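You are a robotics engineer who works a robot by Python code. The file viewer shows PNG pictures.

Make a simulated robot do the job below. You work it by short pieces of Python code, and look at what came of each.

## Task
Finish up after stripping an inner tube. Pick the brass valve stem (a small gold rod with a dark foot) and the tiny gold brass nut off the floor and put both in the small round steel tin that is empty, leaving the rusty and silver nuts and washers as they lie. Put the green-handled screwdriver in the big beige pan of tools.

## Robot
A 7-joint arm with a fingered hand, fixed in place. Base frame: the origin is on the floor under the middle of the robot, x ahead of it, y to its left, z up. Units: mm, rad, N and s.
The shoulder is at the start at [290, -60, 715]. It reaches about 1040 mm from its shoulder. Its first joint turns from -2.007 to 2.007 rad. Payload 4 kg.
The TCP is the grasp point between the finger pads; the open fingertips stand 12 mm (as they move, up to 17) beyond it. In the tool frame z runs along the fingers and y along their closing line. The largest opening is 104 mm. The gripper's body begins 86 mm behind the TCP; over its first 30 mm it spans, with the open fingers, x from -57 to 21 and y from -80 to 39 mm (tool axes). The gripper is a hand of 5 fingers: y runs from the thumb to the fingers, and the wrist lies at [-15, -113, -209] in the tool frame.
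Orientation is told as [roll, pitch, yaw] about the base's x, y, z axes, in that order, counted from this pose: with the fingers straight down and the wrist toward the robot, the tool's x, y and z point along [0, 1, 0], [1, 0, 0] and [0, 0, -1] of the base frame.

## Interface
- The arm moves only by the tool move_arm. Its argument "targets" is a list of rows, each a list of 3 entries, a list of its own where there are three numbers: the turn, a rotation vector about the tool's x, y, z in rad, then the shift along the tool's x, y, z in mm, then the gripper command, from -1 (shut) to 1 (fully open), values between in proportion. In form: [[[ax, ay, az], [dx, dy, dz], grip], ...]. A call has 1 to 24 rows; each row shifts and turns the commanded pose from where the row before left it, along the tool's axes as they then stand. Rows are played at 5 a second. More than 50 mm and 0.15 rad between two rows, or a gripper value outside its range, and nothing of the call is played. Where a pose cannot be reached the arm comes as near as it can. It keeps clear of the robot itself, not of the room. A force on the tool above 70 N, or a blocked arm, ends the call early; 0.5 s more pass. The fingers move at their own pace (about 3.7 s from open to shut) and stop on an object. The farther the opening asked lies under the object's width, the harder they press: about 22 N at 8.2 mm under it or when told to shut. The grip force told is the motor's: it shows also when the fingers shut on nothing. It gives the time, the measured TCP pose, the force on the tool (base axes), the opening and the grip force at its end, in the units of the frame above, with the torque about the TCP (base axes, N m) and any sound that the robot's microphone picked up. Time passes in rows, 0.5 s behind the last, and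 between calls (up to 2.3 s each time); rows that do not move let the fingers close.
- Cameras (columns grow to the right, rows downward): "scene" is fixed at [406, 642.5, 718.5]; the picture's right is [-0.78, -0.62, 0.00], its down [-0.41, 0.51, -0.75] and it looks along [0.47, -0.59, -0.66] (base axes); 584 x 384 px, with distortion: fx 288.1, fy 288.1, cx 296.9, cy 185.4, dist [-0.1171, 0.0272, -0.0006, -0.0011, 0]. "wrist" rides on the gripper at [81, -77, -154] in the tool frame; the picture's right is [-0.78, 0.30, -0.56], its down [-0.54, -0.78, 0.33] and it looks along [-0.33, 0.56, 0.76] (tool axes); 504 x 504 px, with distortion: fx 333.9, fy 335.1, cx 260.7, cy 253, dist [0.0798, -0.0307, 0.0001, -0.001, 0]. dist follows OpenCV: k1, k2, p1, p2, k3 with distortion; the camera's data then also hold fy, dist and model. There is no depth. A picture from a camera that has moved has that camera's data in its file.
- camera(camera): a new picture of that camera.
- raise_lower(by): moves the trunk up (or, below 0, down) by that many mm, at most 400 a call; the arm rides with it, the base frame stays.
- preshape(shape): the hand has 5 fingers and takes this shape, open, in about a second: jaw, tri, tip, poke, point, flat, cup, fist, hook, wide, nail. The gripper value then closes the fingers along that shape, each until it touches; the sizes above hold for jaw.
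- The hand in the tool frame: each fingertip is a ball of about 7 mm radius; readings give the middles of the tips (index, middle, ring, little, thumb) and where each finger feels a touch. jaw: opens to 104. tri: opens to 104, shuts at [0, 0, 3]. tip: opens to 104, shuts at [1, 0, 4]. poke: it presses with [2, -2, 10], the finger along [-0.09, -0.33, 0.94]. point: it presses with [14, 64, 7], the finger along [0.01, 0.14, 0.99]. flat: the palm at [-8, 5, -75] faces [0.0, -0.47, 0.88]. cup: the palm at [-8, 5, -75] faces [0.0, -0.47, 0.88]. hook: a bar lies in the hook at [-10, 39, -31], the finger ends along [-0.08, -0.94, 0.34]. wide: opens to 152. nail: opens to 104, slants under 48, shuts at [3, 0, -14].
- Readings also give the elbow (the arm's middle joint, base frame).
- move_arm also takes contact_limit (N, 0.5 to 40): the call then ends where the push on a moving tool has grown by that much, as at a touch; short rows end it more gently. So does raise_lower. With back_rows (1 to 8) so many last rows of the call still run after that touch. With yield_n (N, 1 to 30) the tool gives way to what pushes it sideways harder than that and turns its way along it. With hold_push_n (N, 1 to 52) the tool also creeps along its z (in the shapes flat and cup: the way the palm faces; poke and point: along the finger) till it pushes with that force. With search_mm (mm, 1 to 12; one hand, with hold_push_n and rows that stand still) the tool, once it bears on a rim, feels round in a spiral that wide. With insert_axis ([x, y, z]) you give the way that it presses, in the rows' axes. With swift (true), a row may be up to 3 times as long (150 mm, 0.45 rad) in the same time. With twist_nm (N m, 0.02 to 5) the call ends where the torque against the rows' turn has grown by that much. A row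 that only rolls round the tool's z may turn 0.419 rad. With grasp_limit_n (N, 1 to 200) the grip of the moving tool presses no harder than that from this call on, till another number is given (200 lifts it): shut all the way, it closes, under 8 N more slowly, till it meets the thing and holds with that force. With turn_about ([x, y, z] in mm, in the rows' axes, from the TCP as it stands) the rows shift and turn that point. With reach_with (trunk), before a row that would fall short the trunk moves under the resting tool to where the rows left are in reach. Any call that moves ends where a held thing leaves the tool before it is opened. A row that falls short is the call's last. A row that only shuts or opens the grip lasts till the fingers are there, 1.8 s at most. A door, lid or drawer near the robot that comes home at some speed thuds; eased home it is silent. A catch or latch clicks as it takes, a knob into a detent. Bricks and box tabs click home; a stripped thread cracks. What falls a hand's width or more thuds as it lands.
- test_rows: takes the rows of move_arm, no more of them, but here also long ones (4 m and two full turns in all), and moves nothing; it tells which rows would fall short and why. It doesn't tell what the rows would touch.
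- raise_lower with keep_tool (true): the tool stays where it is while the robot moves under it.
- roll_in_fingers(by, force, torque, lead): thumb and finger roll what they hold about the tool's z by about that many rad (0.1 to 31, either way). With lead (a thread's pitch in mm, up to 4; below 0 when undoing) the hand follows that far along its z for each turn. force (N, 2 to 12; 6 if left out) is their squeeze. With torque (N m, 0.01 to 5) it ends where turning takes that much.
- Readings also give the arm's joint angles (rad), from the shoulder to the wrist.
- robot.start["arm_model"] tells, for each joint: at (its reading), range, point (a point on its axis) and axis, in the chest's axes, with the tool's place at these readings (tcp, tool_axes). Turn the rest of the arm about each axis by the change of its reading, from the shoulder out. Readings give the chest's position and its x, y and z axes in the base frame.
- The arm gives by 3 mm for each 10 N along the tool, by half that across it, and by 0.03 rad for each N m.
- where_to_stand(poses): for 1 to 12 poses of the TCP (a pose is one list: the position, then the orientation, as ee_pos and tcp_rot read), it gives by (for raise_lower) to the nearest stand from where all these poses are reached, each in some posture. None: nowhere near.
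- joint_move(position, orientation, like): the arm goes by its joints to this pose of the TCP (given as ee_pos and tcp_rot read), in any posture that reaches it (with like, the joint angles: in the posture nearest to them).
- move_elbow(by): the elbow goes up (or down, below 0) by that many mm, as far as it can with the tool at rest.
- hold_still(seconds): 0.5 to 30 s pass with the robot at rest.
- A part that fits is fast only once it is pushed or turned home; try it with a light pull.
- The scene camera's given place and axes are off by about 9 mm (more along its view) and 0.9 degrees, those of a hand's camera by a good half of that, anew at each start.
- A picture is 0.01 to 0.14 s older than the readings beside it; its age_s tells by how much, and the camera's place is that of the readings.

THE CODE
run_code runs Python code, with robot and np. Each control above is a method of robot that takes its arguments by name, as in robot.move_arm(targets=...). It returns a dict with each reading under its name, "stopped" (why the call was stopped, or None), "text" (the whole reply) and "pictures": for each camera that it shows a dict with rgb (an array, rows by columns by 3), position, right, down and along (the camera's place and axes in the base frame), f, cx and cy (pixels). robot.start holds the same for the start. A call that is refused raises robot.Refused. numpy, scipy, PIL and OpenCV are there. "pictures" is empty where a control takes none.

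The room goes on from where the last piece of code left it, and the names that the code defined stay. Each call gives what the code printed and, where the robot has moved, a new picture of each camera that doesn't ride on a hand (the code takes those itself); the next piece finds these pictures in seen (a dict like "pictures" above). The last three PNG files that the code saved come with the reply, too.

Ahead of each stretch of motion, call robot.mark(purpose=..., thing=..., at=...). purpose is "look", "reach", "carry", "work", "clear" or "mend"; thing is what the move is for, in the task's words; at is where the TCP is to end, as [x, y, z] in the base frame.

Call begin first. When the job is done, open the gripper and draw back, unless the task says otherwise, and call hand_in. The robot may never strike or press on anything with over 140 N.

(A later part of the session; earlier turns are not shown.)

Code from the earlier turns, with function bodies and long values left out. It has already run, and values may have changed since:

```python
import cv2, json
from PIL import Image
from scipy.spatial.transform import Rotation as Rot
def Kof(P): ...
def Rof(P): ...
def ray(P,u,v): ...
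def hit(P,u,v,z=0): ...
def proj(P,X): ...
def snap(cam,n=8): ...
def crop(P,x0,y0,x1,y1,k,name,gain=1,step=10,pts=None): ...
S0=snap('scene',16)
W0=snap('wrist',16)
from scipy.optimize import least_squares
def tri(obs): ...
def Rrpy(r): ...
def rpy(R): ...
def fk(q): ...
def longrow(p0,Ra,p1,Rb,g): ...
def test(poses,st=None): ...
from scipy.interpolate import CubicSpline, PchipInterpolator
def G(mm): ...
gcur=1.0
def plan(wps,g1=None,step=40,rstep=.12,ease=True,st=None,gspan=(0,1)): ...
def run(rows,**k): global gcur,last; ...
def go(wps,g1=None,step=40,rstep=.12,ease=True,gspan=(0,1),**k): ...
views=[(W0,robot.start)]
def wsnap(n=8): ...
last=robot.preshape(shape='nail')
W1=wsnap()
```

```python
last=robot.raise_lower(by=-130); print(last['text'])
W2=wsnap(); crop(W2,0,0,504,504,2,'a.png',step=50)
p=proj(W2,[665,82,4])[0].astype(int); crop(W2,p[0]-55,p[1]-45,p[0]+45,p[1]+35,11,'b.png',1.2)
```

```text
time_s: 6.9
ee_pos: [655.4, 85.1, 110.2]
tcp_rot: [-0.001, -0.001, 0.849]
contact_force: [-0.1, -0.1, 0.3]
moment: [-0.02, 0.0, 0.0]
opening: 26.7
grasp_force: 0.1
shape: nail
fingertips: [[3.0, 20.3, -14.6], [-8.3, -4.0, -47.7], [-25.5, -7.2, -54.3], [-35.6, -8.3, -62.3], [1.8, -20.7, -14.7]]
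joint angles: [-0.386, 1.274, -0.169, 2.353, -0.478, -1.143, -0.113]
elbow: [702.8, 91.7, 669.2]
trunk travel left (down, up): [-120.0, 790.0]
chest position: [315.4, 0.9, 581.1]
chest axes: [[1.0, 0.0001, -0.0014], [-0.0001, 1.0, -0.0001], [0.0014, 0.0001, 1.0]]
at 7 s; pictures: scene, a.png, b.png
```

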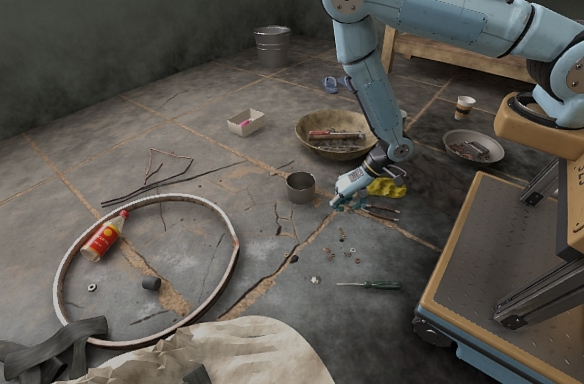

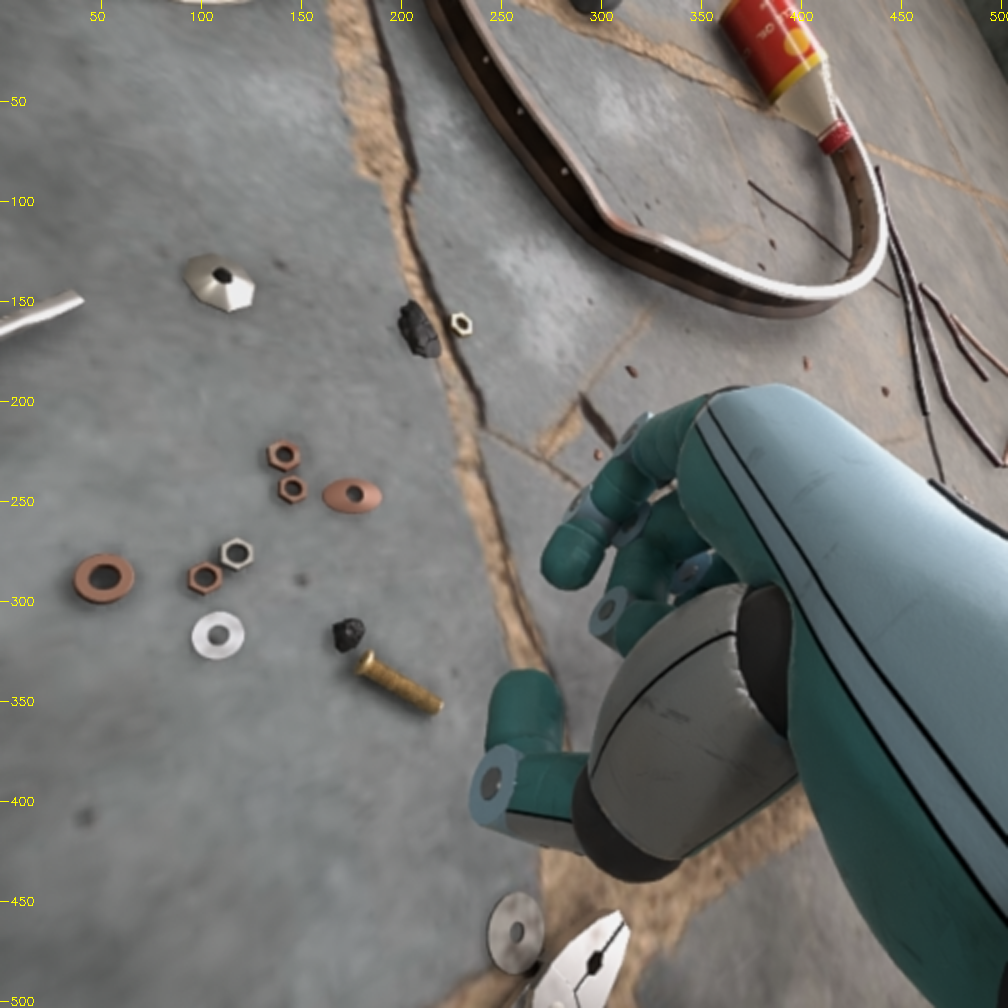

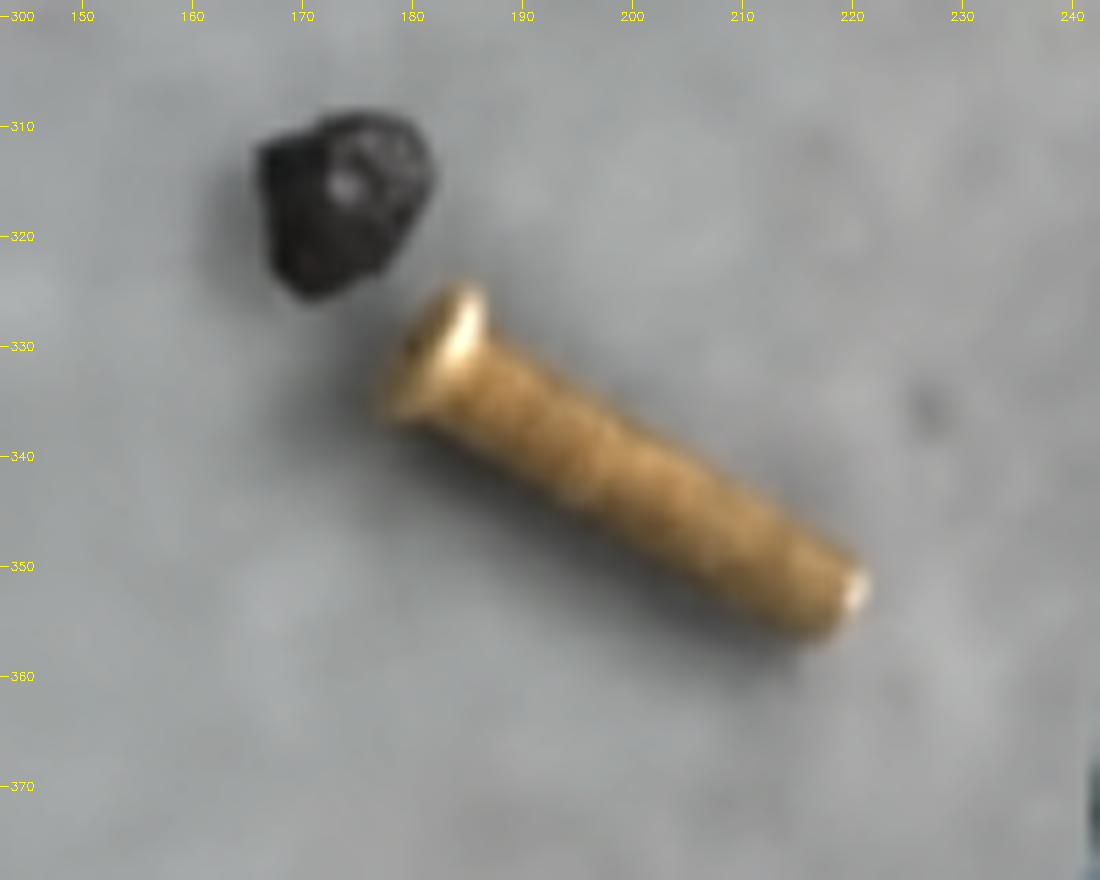

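```python
def corr(P,x):
    Q=dict(P);R=Rof(P);U,_,Vt=np.linalg.svd(R);R=U@Vt
    Q['position']=P['position']+R@x[:3];R=R@Rot.from_rotvec(x[3:6]).as_matrix()
    Q['right'],Q['down'],Q['along']=R.T;return Q
def ortho(P,x0,x1,y0,y1,res=1,z=0):
    xs=np.arange(x0,x1,res);ys=np.arange(y1,y0,-res);X,Y=np.meshgrid(xs,ys)
    pts=np.c_[X.ravel(),Y.ravel(),np.full(X.size,z)]
    c=(pts-P['position'])@Rof(P);a=c[:,0]/c[:,2];b=c[:,1]/c[:,2];r2=a*a+b*b;k1,k2,p1,p2,_=P['dist']
    f=1+k1*r2+k2*r2*r2
    u=P['f']*(a*f+2*p1*a*b+p2*(r2+2*a*a))+P['cx'];v=P['fy']*(b*f+p1*(r2+2*b*b)+2*p2*a*b)+P['cy']
    bad=(c[:,2]<=0)|(r2>2);u[bad]=-10
    return cv2.remap(P['rgb'],u.reshape(X.shape).astype('f4'),v.reshape(X.shape).astype('f4'),cv2.INTER_CUBIC)
def showortho(P,x0,x1,y0,y1,res,z,name=None,gain=1.2,step=10):
    im=np.clip(ortho(P,x0,x1,y0,y1,res,z)*float(gain),0,255).astype(np.uint8)
    for x in range((int(x0)//step+1)*step,int(x1),step):
        X=int((x-x0)/res);cv2.putText(im,str(x),(X-12,12),0,.4,(255,255,0))
        for y in range((int(y0)//step+1)*step,int(y1),step): cv2.circle(im,(X,int((y1-y)/res)),1,(0,255,255),-1)
    for y in range((int(y0)//step+1)*step,int(y1),step): cv2.putText(im,str(y),(2,int((y1-y)/res)+4),0,.4,(255,255,0))
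    if name: Image.fromarray(im).save(name)
    return im
ims=[showortho(P,500,1000,-50,550,1,0,step=50) for P in (W0,W1,W2)]
Image.fromarray(np.hstack(ims)).save('a.png')
def tipsW(st): return np.array(st['ee_pos'])+np.array(st['fingertips'])@Rrpy(st['tcp_rot']).T
pp=proj(W2,tipsW(last));print(pp)
crop(W2,220,230,340,420,6,'b.png',1.6,pts=pp)
pp=proj(W0,tipsW(robot.start));print(pp)
crop(W0,190,200,360,480,4,'c.png',1.6,pts=pp)
```

```text
[[282.443 278.843]
 [331.944 316.263]
 [369.224 338.566]
 [400.068 349.348]
 [262.529 349.76 ]]
[[279.649 234.426]
 [298.329 249.169]
 [320.824 259.819]
 [355.606 264.55 ]
 [223.082 432.504]]
at 7 s; pictures: a.png, b.png, c.png
```

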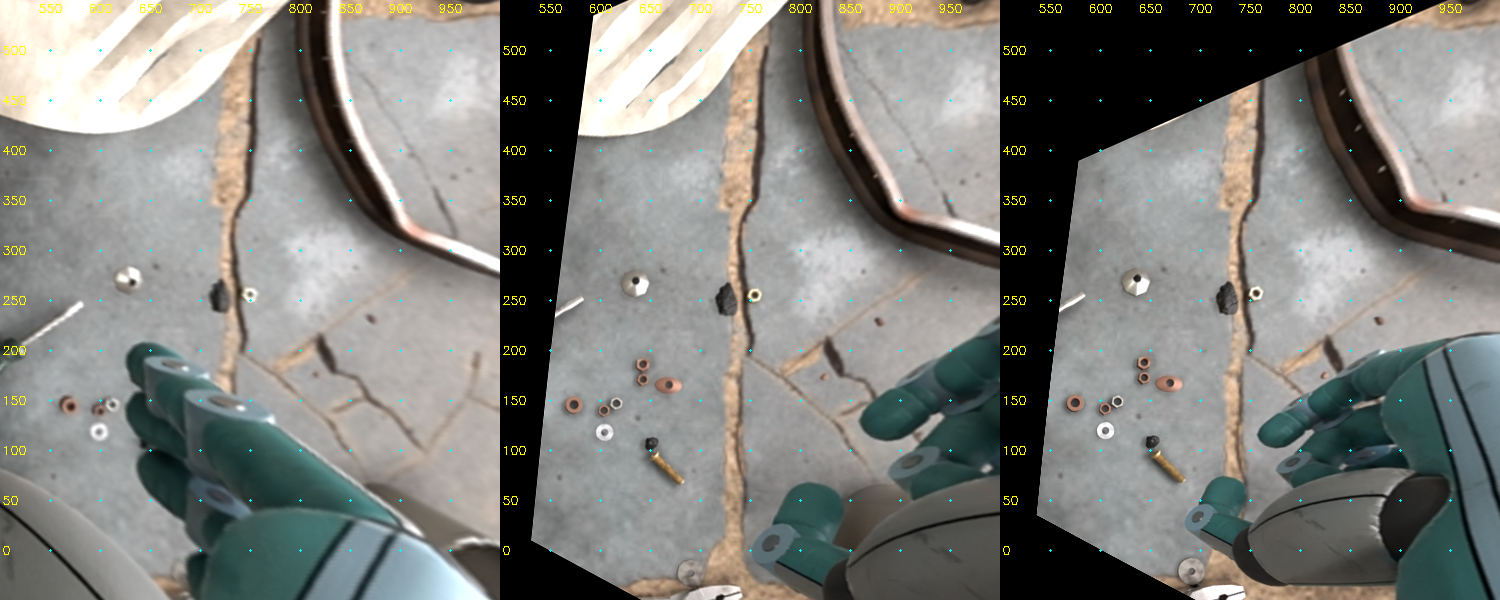

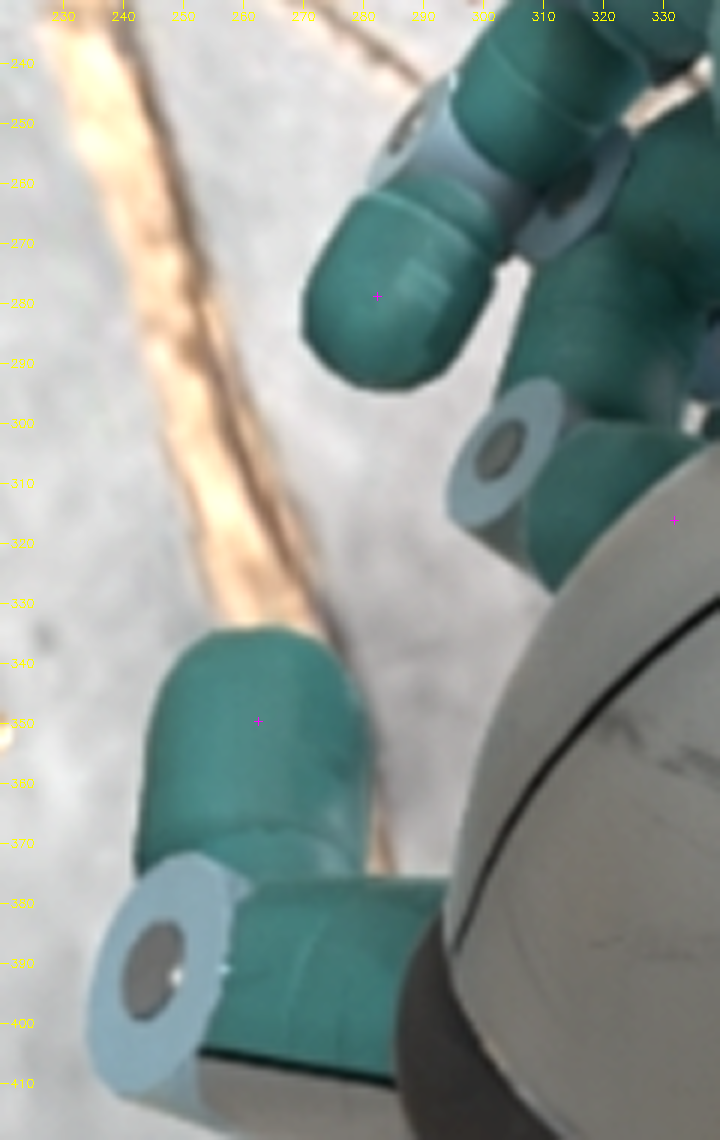

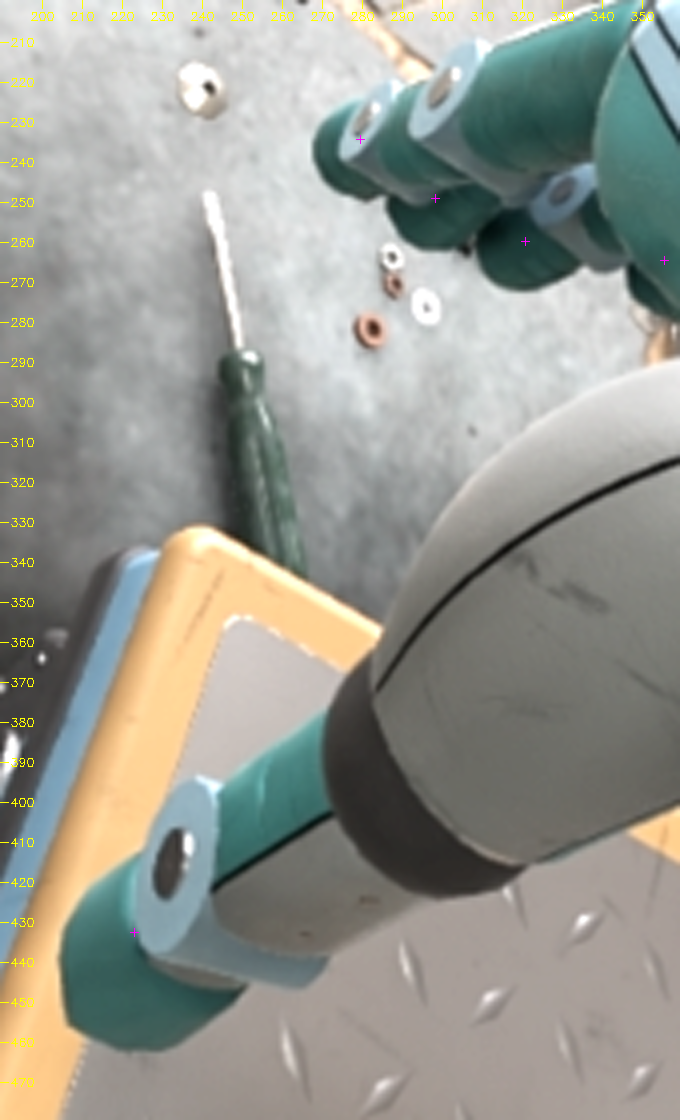

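```python
handpoly=np.array([[504,235],[440,205],[400,182],[350,185],[300,200],[258,225],[255,300],[225,335],[190,430],[200,475],[400,475],[430,504],[504,504]])
def inview(P,X,m=12):
    if ((np.array(X)-P['position'])@P['along'])<=0: return False
    u=proj(P,X)[0];H,Wd=P['rgb'].shape[:2]
    if not(m<u[0]<Wd-m and m<u[1]<H-m): return False
    return H!=504 or cv2.pointPolygonTest(handpoly,tuple(map(float,u)),True)<-3
def hp(im):
    g=cv2.cvtColor(im,cv2.COLOR_RGB2GRAY).astype('f4');return cv2.GaussianBlur(g,(0,0),3)-cv2.GaussianBlur(g,(0,0),14)
def match(Pa,Pb,X,h=14,s=18,res=.5):
    a=hp(ortho(Pa,X[0]-h-s,X[0]+h+s,X[1]-h-s,X[1]+h+s,res,X[2]));b=hp(ortho(Pb,X[0]-h-s,X[0]+h+s,X[1]-h-s,X[1]+h+s,res,X[2]))
    k=int(s/res);r=cv2.matchTemplate(b,a[k:-k,k:-k],cv2.TM_CCOEFF_NORMED);_,m,_,(i,j)=cv2.minMaxLoc(r)
    if min(i,j)==0 or max(i,j)>=r.shape[0]-1: return None,0
    di=.5*(r[j,i-1]-r[j,i+1])/(r[j,i-1]-2*r[j,i]+r[j,i+1]);dj=.5*(r[j-1,i]-r[j+1,i])/(r[j-1,i]-2*r[j,i]+r[j+1,i])
    return np.array([X[0]+(i+di-k)*res,X[1]-(j+dj-k)*res,X[2]]),m
feats=[(605,118,1.5),(573,145,3),(879,228,1),(830,205,0),(823,173,1),(748,197,0),(780,182,0),(660,282,0),(728,342,0),(752,253.5,4),(545,68,0),(636,133,0),(688,-22,1.5),(945,348,0),(975,372,1),(615,146,4),(640,178,4),(668,165,2),(755,335,0)]
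def tracks(Ps,ref):
    T=[]
    for X in feats:
        t={}
        for i,P in enumerate(Ps):
            if not inview(P,X): continue
            Y,m=match(ref,P,X)
            if m>.8: t[i]=proj(P,Y)[0]
        T.append(t)
    return T
Ps=[W0,W1,W2,S0];T=tracks(Ps,W1);print([list(t) for t in T])
tipobs=[(W2,tipsW(last)[0],(284.3,280.5)),(W2,tipsW(last)[4],(262.5,352.5)),(W0,tipsW(robot.start)[4],(225,441)),(W0,tipsW(robot.start)[0],(280.3,236.3)),(W0,tipsW(robot.start)[2],(320.5,260.3))]
def BA(Ps,T,tipw=1/1.5):
    n=len(Ps)
    def res(x):
        r=list(x[:3]/4)+list(x[3:6]/.008)+list(x[6:9]/9)+list(x[9:12]/.015)
        e=x[12:12+6*n].reshape(n,6);r+=list((e/np.array([.3,.3,.3,.0012,.0012,.0012])).ravel())
        Q=[corr(P,(x[:6] if P['rgb'].shape[0]==504 else x[6:12])+e[i]) for i,P in enumerate(Ps)]
        F=x[12+6*n:].reshape(-1,3)
        for X,X0,t in zip(F,feats,T):
            r+=list((X-X0)/np.array([50,50,.3 if X0[2]==0 else 1]))
            for i,u in t.items(): r+=list((proj(Q[i],X)[0]-u)/.3)
        for P,X,u in tipobs: r+=list((proj(corr(P,x[:6]),X)[0]-u)*tipw)
        return np.array(r)
    o=least_squares(res,np.r_[np.zeros(12+6*n),np.array(feats,float).ravel()],loss='soft_l1',x_scale='jac')
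    print(o.cost,o.x[:3],o.x[3:6]*1000,o.x[6:9],o.x[9:12]*1000,np.sqrt(np.diag(np.linalg.inv(o.jac.T@o.jac)))[:3]);print(o.fun[-2*len(tipobs):]/tipw)
    return o.x
for tw in (1e-3,1/1.5):
    x=BA(Ps,T,tw);xw=x[:6];xs=x[6:12]
    C=corr(W2,xw);a=hit(C,181.5,330.5,6);b=hit(C,219,353.5,4);print(a,b,(a+b)/2,np.arctan2(*(b-a)[1::-1]),np.linalg.norm(a-b))
showortho(C,630,700,55,125,.08,4.5,'a.png',step=5)
showortho(C,710,780,220,290,.08,4,'b.png',step=5);
```

```text
[[1, 2, 3], [1, 2], [0, 2], [0, 1, 3], [0, 1, 3], [0, 1, 2, 3], [0, 1, 3], [0, 1, 2, 3], [0, 1, 2, 3], [0, 1, 2, 3], [1, 2], [1, 2, 3], [], [0, 1], [0, 1, 2], [1, 2], [1, 2], [1, 2], [0, 1, 2, 3]]
14.954766259901483 [ 1.12   1.069 -3.369] [11.816 -0.652  3.019] [ 1.06  -4.593 -1.678] [ 6.037  2.689 19.029] [2.812 2.289 2.783]
[-3.911 -0.091 -1.761 -2.567 -3.01  -9.368 -2.471  0.723 -1.903  1.678]
[653.323  97.68    6.   ] [681.171  71.197   4.   ] [667.247  84.439   5.   ] -0.7602820755863097 38.481313026323356
20.923605572672283 [-0.31   0.572 -1.024] [11.888  0.388  5.452] [ 0.401 -3.898  1.939] [ 5.35   3.769 20.881] [0.629 0.796 1.511]
[-1.382  1.062  1.06  -0.169 -0.421 -5.411 -0.519  1.236  0.429  2.323]
[652.89   99.007   6.   ] [680.429  72.705   4.   ] [666.659  85.856   5.   ] -0.762426186062725 38.134304088289106
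at 7 s; pictures: a.png, b.png
```

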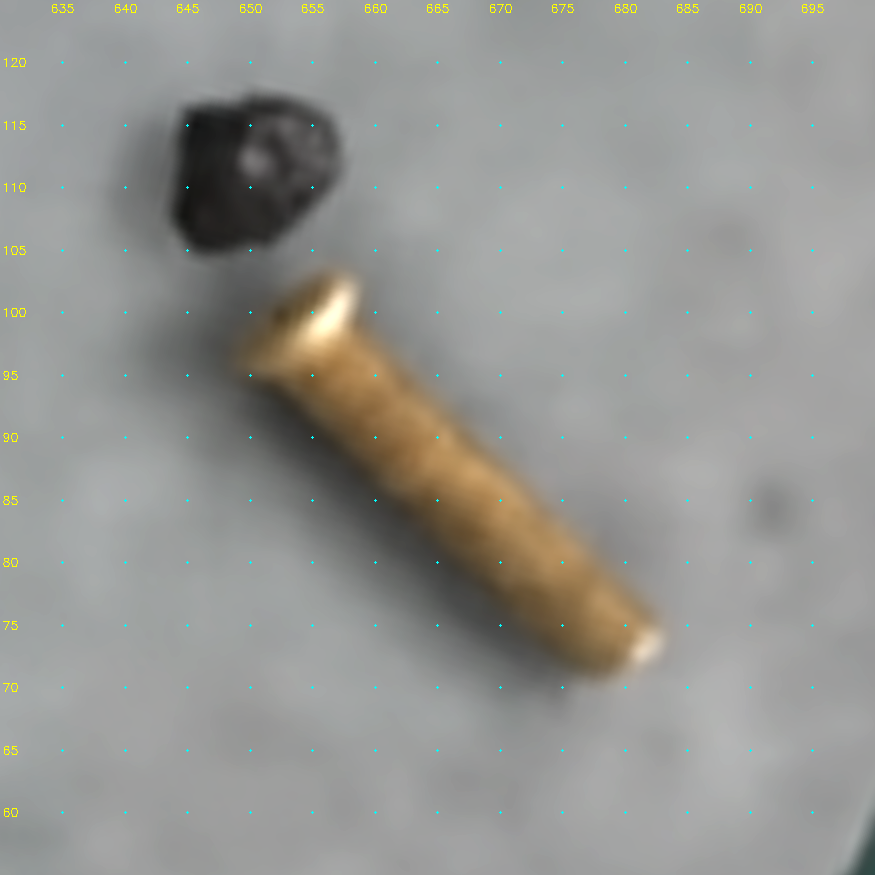

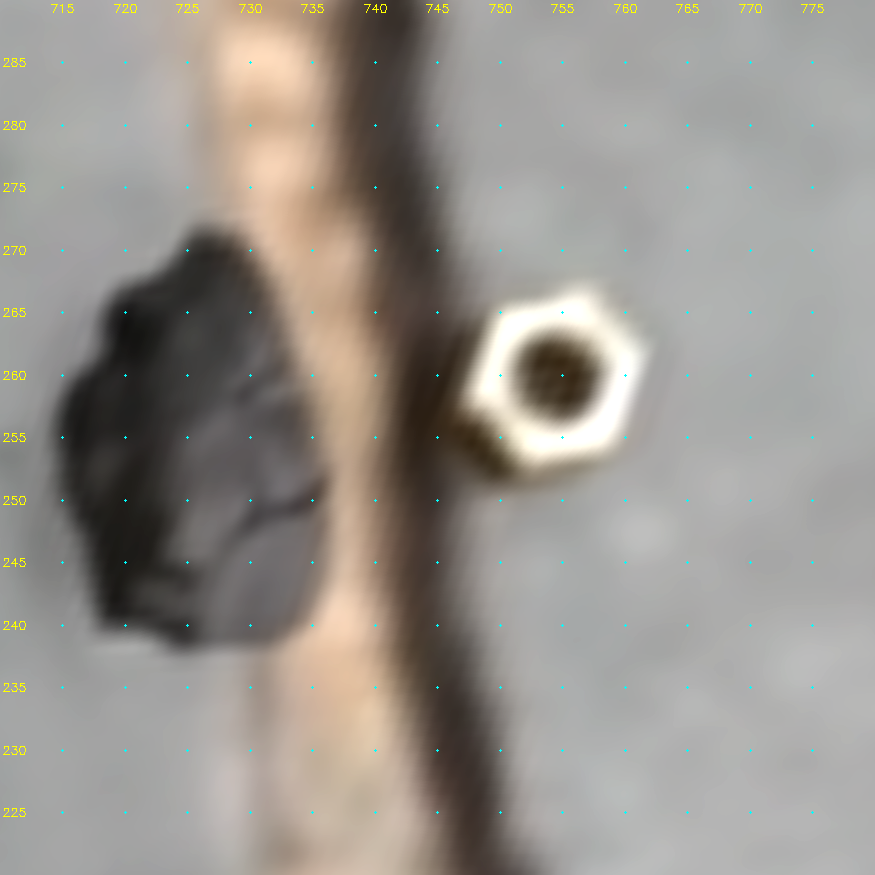

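```python
go([[667.3,84.9,45,0,0,.81],[667.6,84.9,4,0,0,.81]],G(19),step=28,contact_limit=None) if False else None
go([[667.3,84.9,45,0,0,.81],[667.6,84.9,5,0,0,.81]],G(19),step=28)
W3=wsnap();C=corr(W3,xw)
t=tipsW(last);print(t[[0,4]],t[[0,4]].mean(0))
crop(W3,200,230,340,400,6,'a.png',1.3,pts=proj(C,[t[0],t[4],[*t[[0,4]].mean(0)[:2],4.7]]))
showortho(C,630,700,55,125,.08,4.5,'b.png',step=5);
```

```text
time_s: 8.6
ee_pos: [667.5, 85.9, 4.1]
tcp_rot: [0.003, -0.005, 0.81]
contact_force: [-0.1, -0.6, 0.9]
moment: [0.0, 0.0, 0.01]
opening: 18.8
grasp_force: 0.1
shape: nail
fingertips: [[3.2, 17.3, -13.3], [-8.3, -4.0, -47.7], [-25.5, -7.2, -54.3], [-36.1, -7.8, -61.4], [2.7, -16.7, -15.1]]
joint angles: [-0.356, 1.524, -0.129, 2.105, -0.421, -1.143, -0.115]
elbow: [714.6, 84.7, 564.1]
joints allow a turn about the tool's z of: [6.283, -5.411]
trunk travel left (down, up): [-120.0, 790.0]
chest position: [315.4, 0.9, 581.1]
chest axes: [[1.0, 0.0, -0.0014], [0.0, 1.0, -0.0001], [0.0014, 0.0001, 1.0]]
[[677.093 100.561  17.496]
 [654.011  75.58   19.124]] [665.552  88.07   18.31 ]
at 9 s; pictures: scene, a.png, b.png
```

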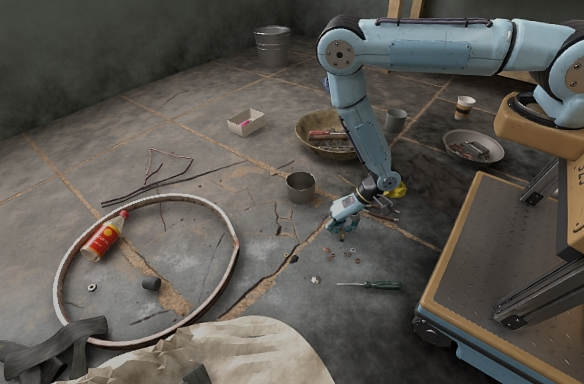

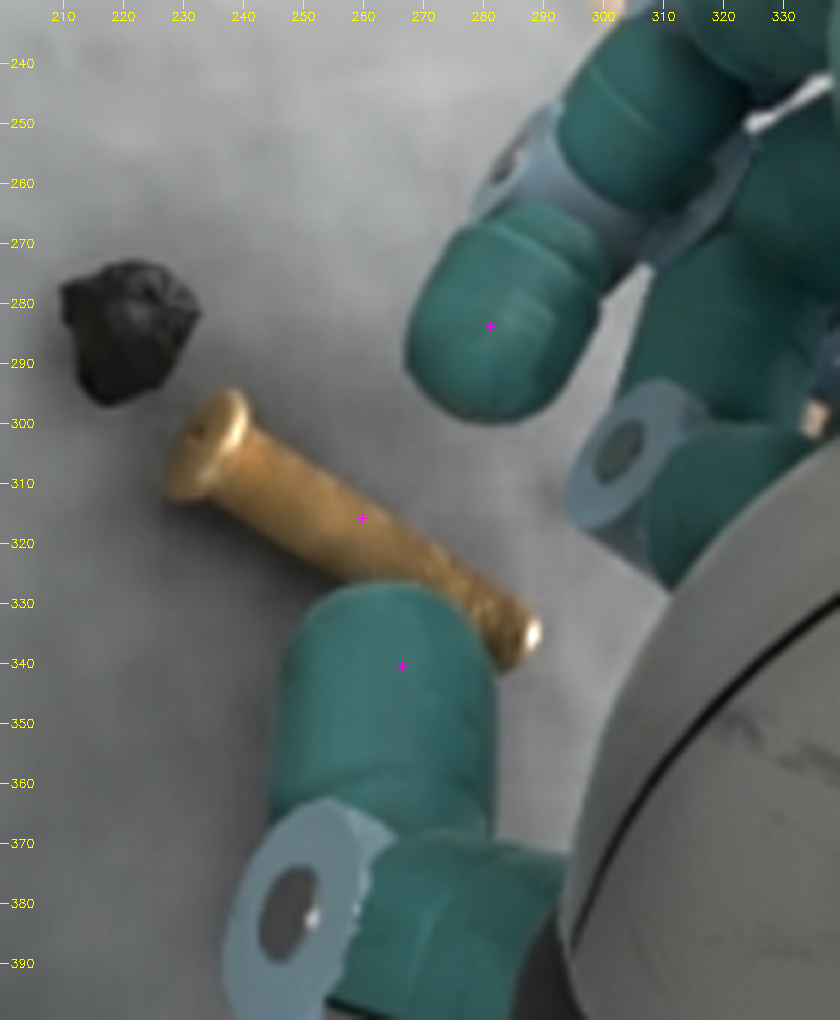

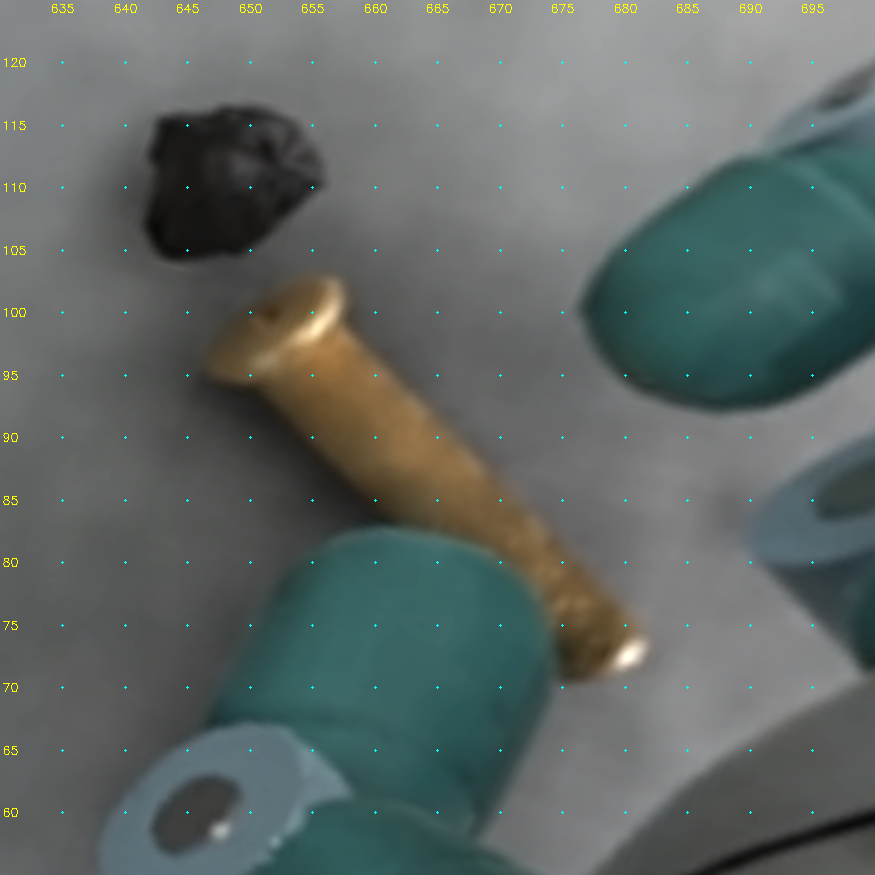

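```python
go([[666.3,84.6,-2,0,0,.81],[666.3,84.6,-11,0,0,.81]],G(19),step=2.2,ease=False,contact_limit=2.5)
t=tipsW(last);print(t[[0,4]],t[[0,4]].mean(0))
W4=wsnap(4);C=corr(W4,xw)
crop(W4,200,230,340,400,6,'a.png',1.3,pts=proj(C,[t[0],t[4],[*t[[0,4]].mean(0)[:2],4.7]]))
```

```text
time_s: 10.7
ee_pos: [666.8, 86.3, -7.2]
tcp_rot: [0.003, 0.006, 0.809]
contact_force: [-0.7, -0.2, 0.0]
moment: [0.03, -0.04, -0.02]
opening: 18.7
grasp_force: 0.0
shape: nail
fingertips: [[3.2, 17.3, -13.3], [-8.3, -4.0, -47.7], [-25.5, -7.2, -54.3], [-36.3, -7.6, -61.6], [2.7, -16.7, -15.1]]
touch: [[6.0, 13.4, -7.6], -, -, -, -]
joint angles: [-0.365, 1.553, -0.136, 2.068, -0.417, -1.133, -0.099]
elbow: [714.7, 83.2, 550.2]
joints allow a turn about the tool's z of: [6.283, -5.411]
trunk travel left (down, up): [-120.0, 790.0]
chest position: [314.2, 1.0, 584.4]
chest axes: [[1.0, 0.0, -0.0014], [0.0, 1.0, -0.0001], [0.0014, 0.0001, 1.0]]
stopped in row 7: the force on the tool changed by as much as was asked; the commanded pose now lies on the row's line, as far along as the tool got
[[676.509 101.057   6.006]
 [653.415  76.114   8.008]] [664.962  88.586   7.007]
at 11 s; pictures: scene, a.png
```

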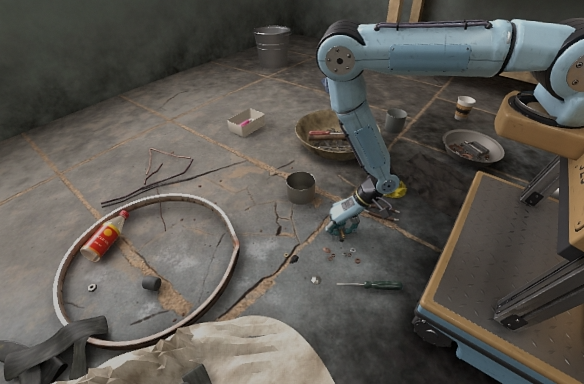

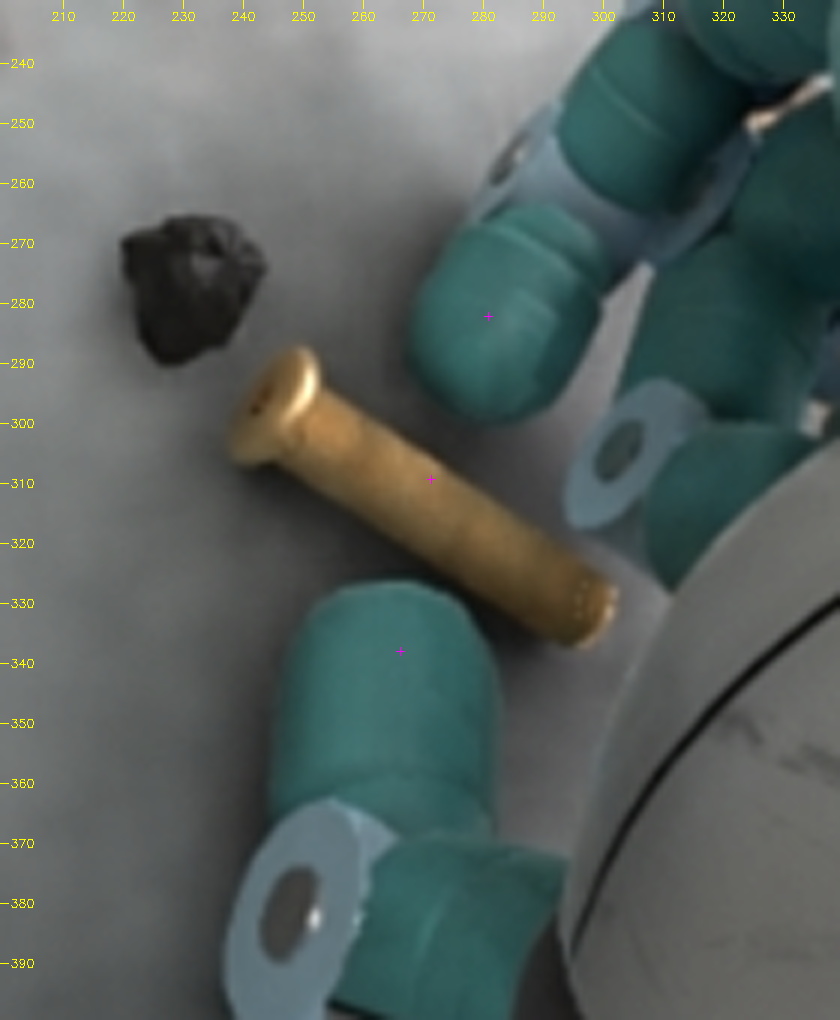

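```python
Z=[0,0,0]
run([[Z,Z,-1]]*3,grasp_limit_n=5,hold_push_n=3)
W5=wsnap(4);crop(W5,200,230,340,400,6,'a.png',1.3)
```

```text
time_s: 13.0
ee_pos: [666.3, 86.1, -7.4]
tcp_rot: [0.006, 0.005, 0.812]
contact_force: [0.3, 0.9, 3.0]
mean force: [-0.48, 0.55, 3.04]
moment: [0.03, 0.0, 0.0]
opening: 3.3
grasp_force: 4.8
shape: nail
fingertips: [[3.7, 5.9, -14.3], [-8.7, -3.8, -57.4], [-24.5, -6.1, -63.3], [-37.3, -6.1, -68.8], [3.0, -11.1, -16.8]]
touch: [[4.5, 4.5, -9.8], -, -, -, [2.7, -5.9, -13.2]]
joint angles: [-0.365, 1.555, -0.136, 2.068, -0.419, -1.134, -0.099]
elbow: [711.7, 83.8, 550.9]
joints allow a turn about the tool's z of: [6.283, -5.411]
trunk travel left (down, up): [-120.0, 790.0]
chest position: [314.1, 1.0, 584.4]
chest axes: [[1.0, 0.0, -0.0013], [0.0, 1.0, -0.0001], [0.0013, 0.0001, 1.0]]
at 13 s; pictures: scene, a.png
```

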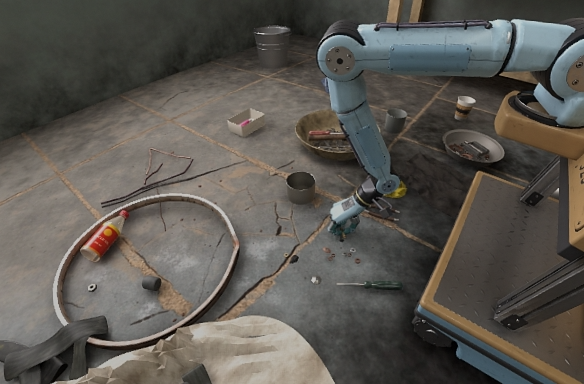

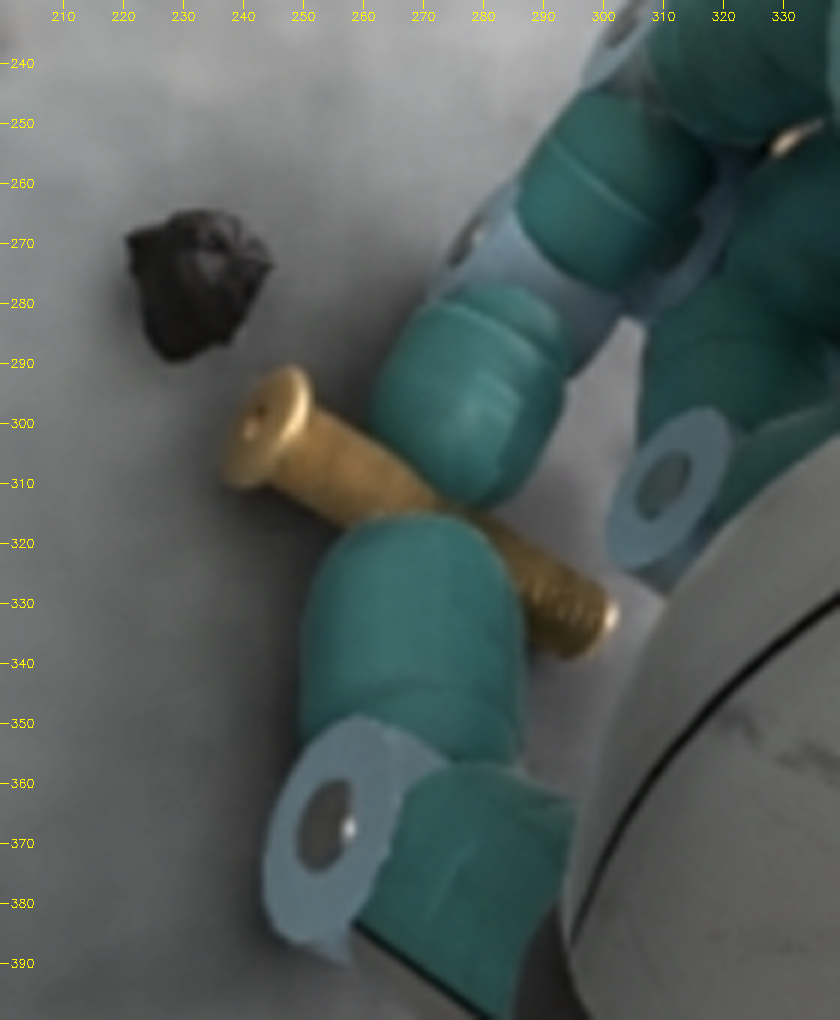

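```python
robot.mark(purpose='carry',thing='brass valve stem',at=[878,20,60])
run([[Z,[0,0,-8],-1]]*5)
W6=wsnap(4);crop(W6,150,200,360,420,5,'a.png',1.3,step=20)
```

```text
time_s: 14.5
ee_pos: [665.5, 85.1, 32.0]
tcp_rot: [0.004, 0.005, 0.812]
contact_force: [0.0, 0.4, -0.2]
moment: [0.01, -0.04, -0.01]
opening: 2.3
grasp_force: 5.6
shape: nail
fingertips: [[3.7, 5.9, -14.3], [-8.2, -2.9, -56.7], [-25.0, -6.0, -63.8], [-37.3, -6.1, -68.8], [2.8, -10.8, -15.4]]
touch: [[2.7, 0.4, -11.7], -, -, -, [2.4, -5.5, -12.7]]
joint angles: [-0.365, 1.466, -0.141, 2.161, -0.429, -1.136, -0.103]
elbow: [713.0, 88.8, 589.8]
joints allow a turn about the tool's z of: [6.283, -5.411]
trunk travel left (down, up): [-120.0, 790.0]
chest position: [314.2, 1.0, 584.4]
chest axes: [[1.0, 0.0, -0.0014], [0.0, 1.0, -0.0001], [0.0014, 0.0001, 1.0]]
at 15 s; pictures: scene, a.png
```

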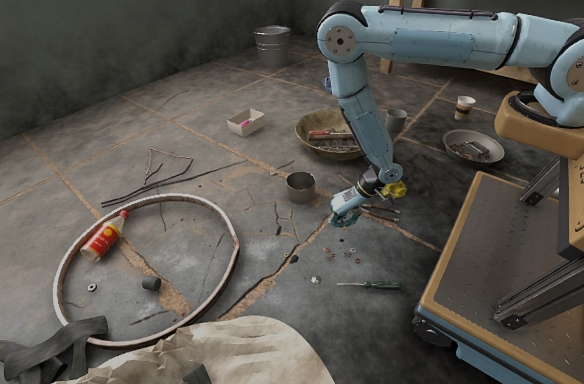

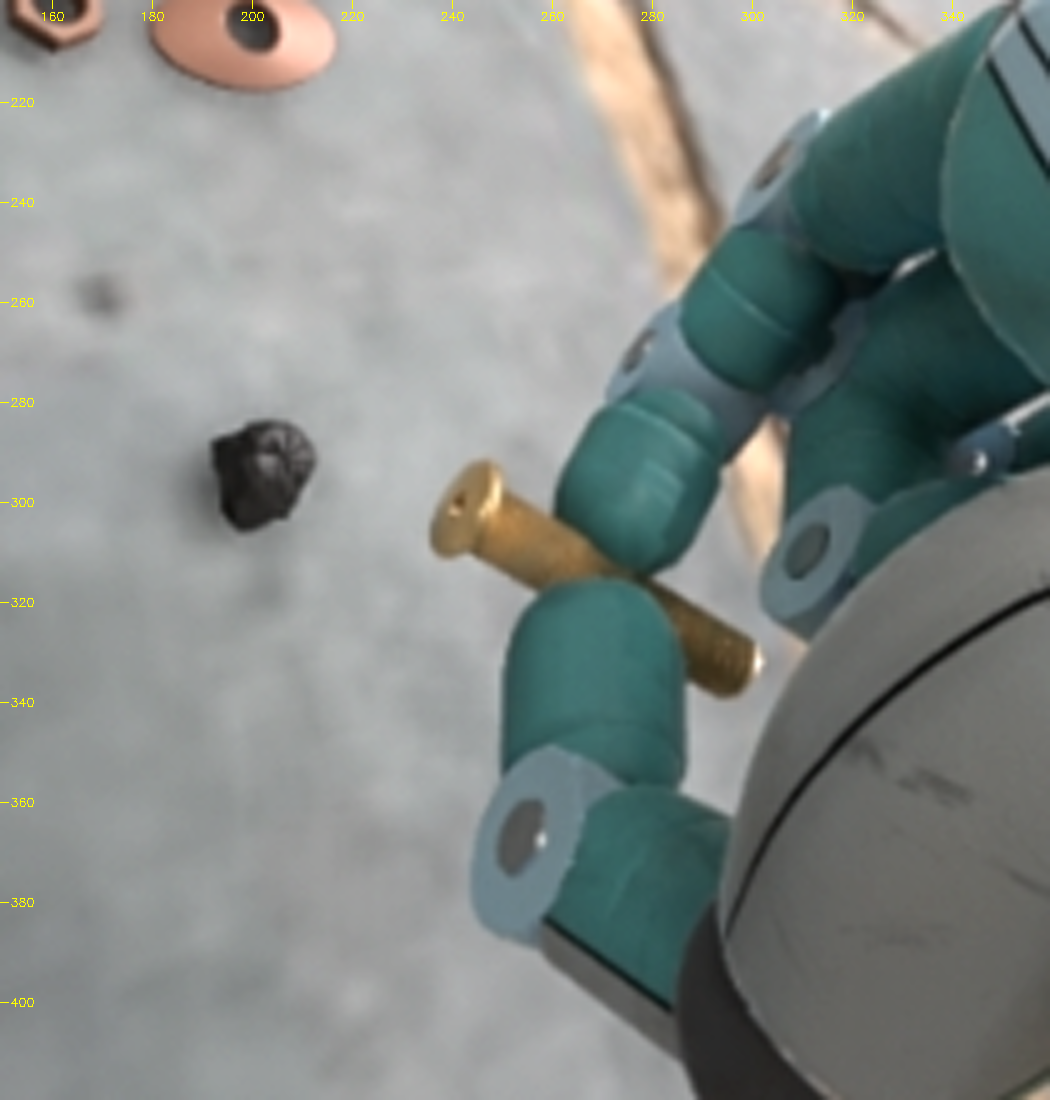

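```python
SC=corr(S0,xs)
def circ(c,r,z,n=36): a=np.linspace(0,2*np.pi,n,endpoint=False);return np.c_[c[0]+r*np.cos(a),c[1]+r*np.sin(a),np.full(n,z)]
rim=[(285.6,180.7),(314.7,181),(300,171),(301,189.7),(311,174),(290,186.8),(309.5,187.2),(290,174.2)]
bot=[(300.5,203.6),(293,202),(308,202)]
def f(p): return [np.linalg.norm(hit(SC,*u,p[3])[:2]-p[:2])-p[2] for u in rim]+[np.linalg.norm(hit(SC,*u,0)[:2]-p[:2])-p[2] for u in bot]
o=least_squares(f,[880,20,50,68]);print(o.x,o.fun);tin=o.x
def toolhit(P,st,u,v,x):
    R=Rrpy(st['tcp_rot']);o=R.T@(P['position']-st['ee_pos']);d=R.T@ray(P,u,v);return o+d*(x-o[0])/d[0]
C=corr(W2,xw);st=views[2][1]
for n,u in dict(thumbIP=(245,391,13),idxDIP=(287,251,12),idxPIP=(315,217,14),midDIP=(303,304,-1),midPIP=(315,262,-2),ringPIP=(346,284,-18)).items(): print(n,toolhit(C,st,*u))
crop(W6,0,0,504,504,2,'a.png',1.2,step=50,pts=proj(corr(W6,xw),circ(tin,tin[2],tin[3])))
crop(W0,320,160,400,220,10,'b.png',1.2,pts=proj(corr(W0,xw),np.r_[circ(tin,tin[2],tin[3]),circ(tin,tin[2],0)]))
```

```text
[884.594  16.507  51.113  66.588] [ 0.993 -0.003  0.485  0.652  0.259 -0.2   -0.914 -1.207  0.31  -0.482
  0.106]
thumbIP [ 13.    -43.985 -28.935]
idxDIP [ 12.     31.447 -24.939]
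idxPIP [ 14.     43.013 -46.163]
midDIP [ -1.      3.171 -33.125]
midPIP [ -2.     29.947 -32.817]
ringPIP [-18.     22.62  -41.448]
at 15 s; pictures: a.png, b.png
```

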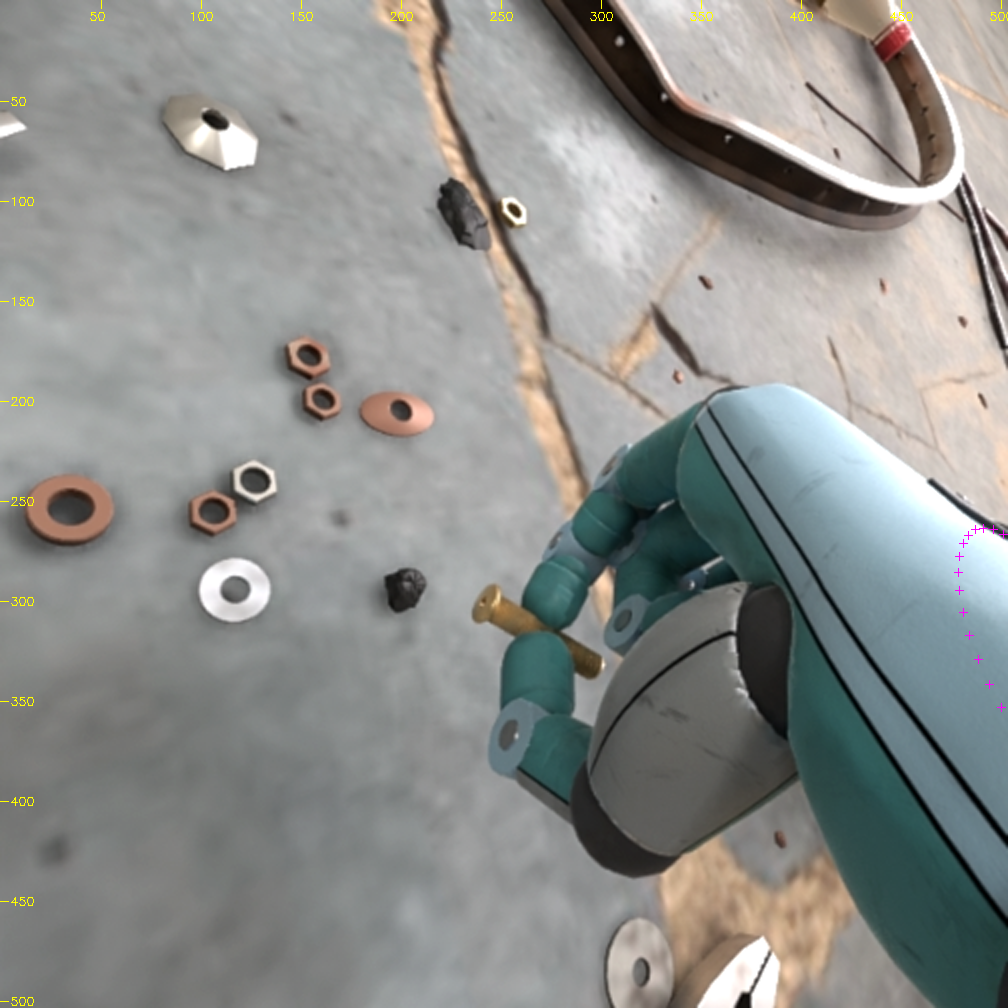

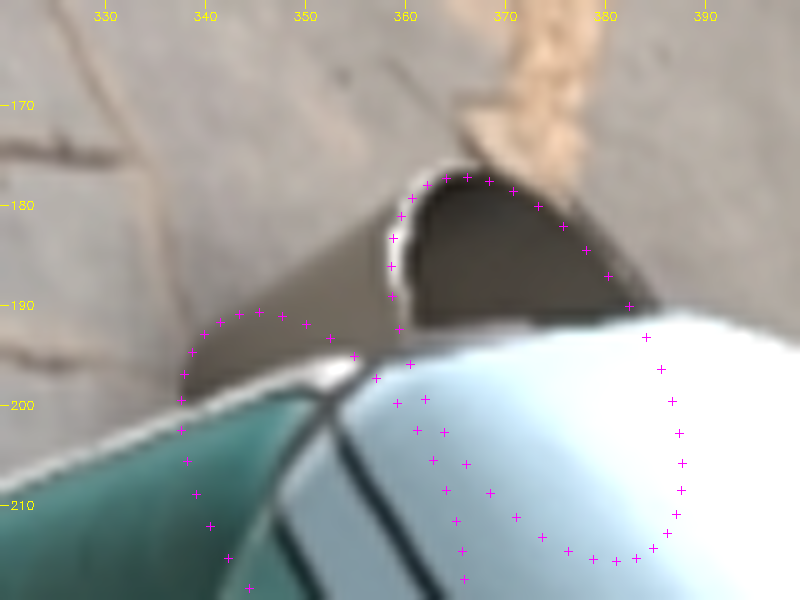

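```python
print(test([[740,60,105,0,0,.55],[885,16,115,0,0,0],[888,16,40,0,0,0],[885,16,100,0,0,0],[752,259,70,0,0,-1.31],[752,259,-8,0,0,-1.31],[752,259,70,0,0,-1.31],[885,16,100,0,0,-.9],[885,16,40,0,0,-.9],[885,16,100,0,0,-.9],[500,200,100,0,0,-.95],[485,185,12,0,0.1,-.95],[520,185,100,0,0.1,-.95],[900,-280,200,0,0,-.95],[920,-310,50,0,0,-.95]]))
```

```text
every row is in reach
fingertips at the last pose, as now bent (base frame): [[927.0, -313.0, 66.0], [911.0, -313.0, 109.0], [896.0, -320.0, 116.0], [886.0, -327.0, 121.0], [916.0, -300.0, 67.0]]
at 15 s; pictures: scene
```

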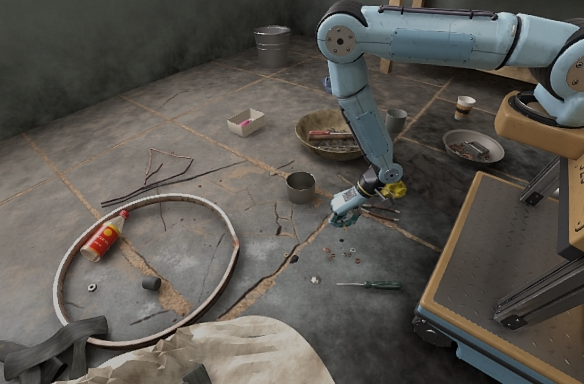

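```python
go([[725,66,100,0,0,.58],[830,34,122,0,0,.18],[889,17,108,0,0,0]],-1,step=28,rstep=.09)
W7=wsnap();crop(W7,0,0,504,504,2,'a.png',1.4,step=50,pts=proj(corr(W7,xw),np.r_[circ(tin,tin[2],tin[3]),circ(tin,tin[2]-2,2)]))
S1=snap('scene');crop(S1,260,120,360,220,10,'b.png',1.4)
```

```text
time_s: 16.1
ee_pos: [757.7, 56.5, 111.1]
tcp_rot: [0.003, 0.001, 0.452]
contact_force: [-0.8, -0.5, -0.8]
moment: [-0.01, 0.02, 0.01]
opening: 0.1
grasp_force: 3.3
shape: nail
fingertips: [[3.9, 3.3, -14.1], [-8.2, -2.9, -56.7], [-25.6, -5.1, -63.8], [-37.3, -6.1, -68.8], [2.6, -7.4, -16.4]]
joint angles: [-0.293, 1.225, -0.136, 2.189, -0.281, -0.937, 0.084]
elbow: [707.4, 53.6, 691.9]
joints allow a turn about the tool's z of: [6.109, -5.585]
trunk travel left (down, up): [-120.0, 790.0]
chest position: [314.2, 0.9, 584.5]
chest axes: [[1.0, 0.0, -0.0015], [0.0, 1.0, 0.0], [0.0015, 0.0, 1.0]]
stopped in row 6: the held thing left the tool; the commanded pose is now the measured one
at 16 s; pictures: scene, a.png, b.png
```

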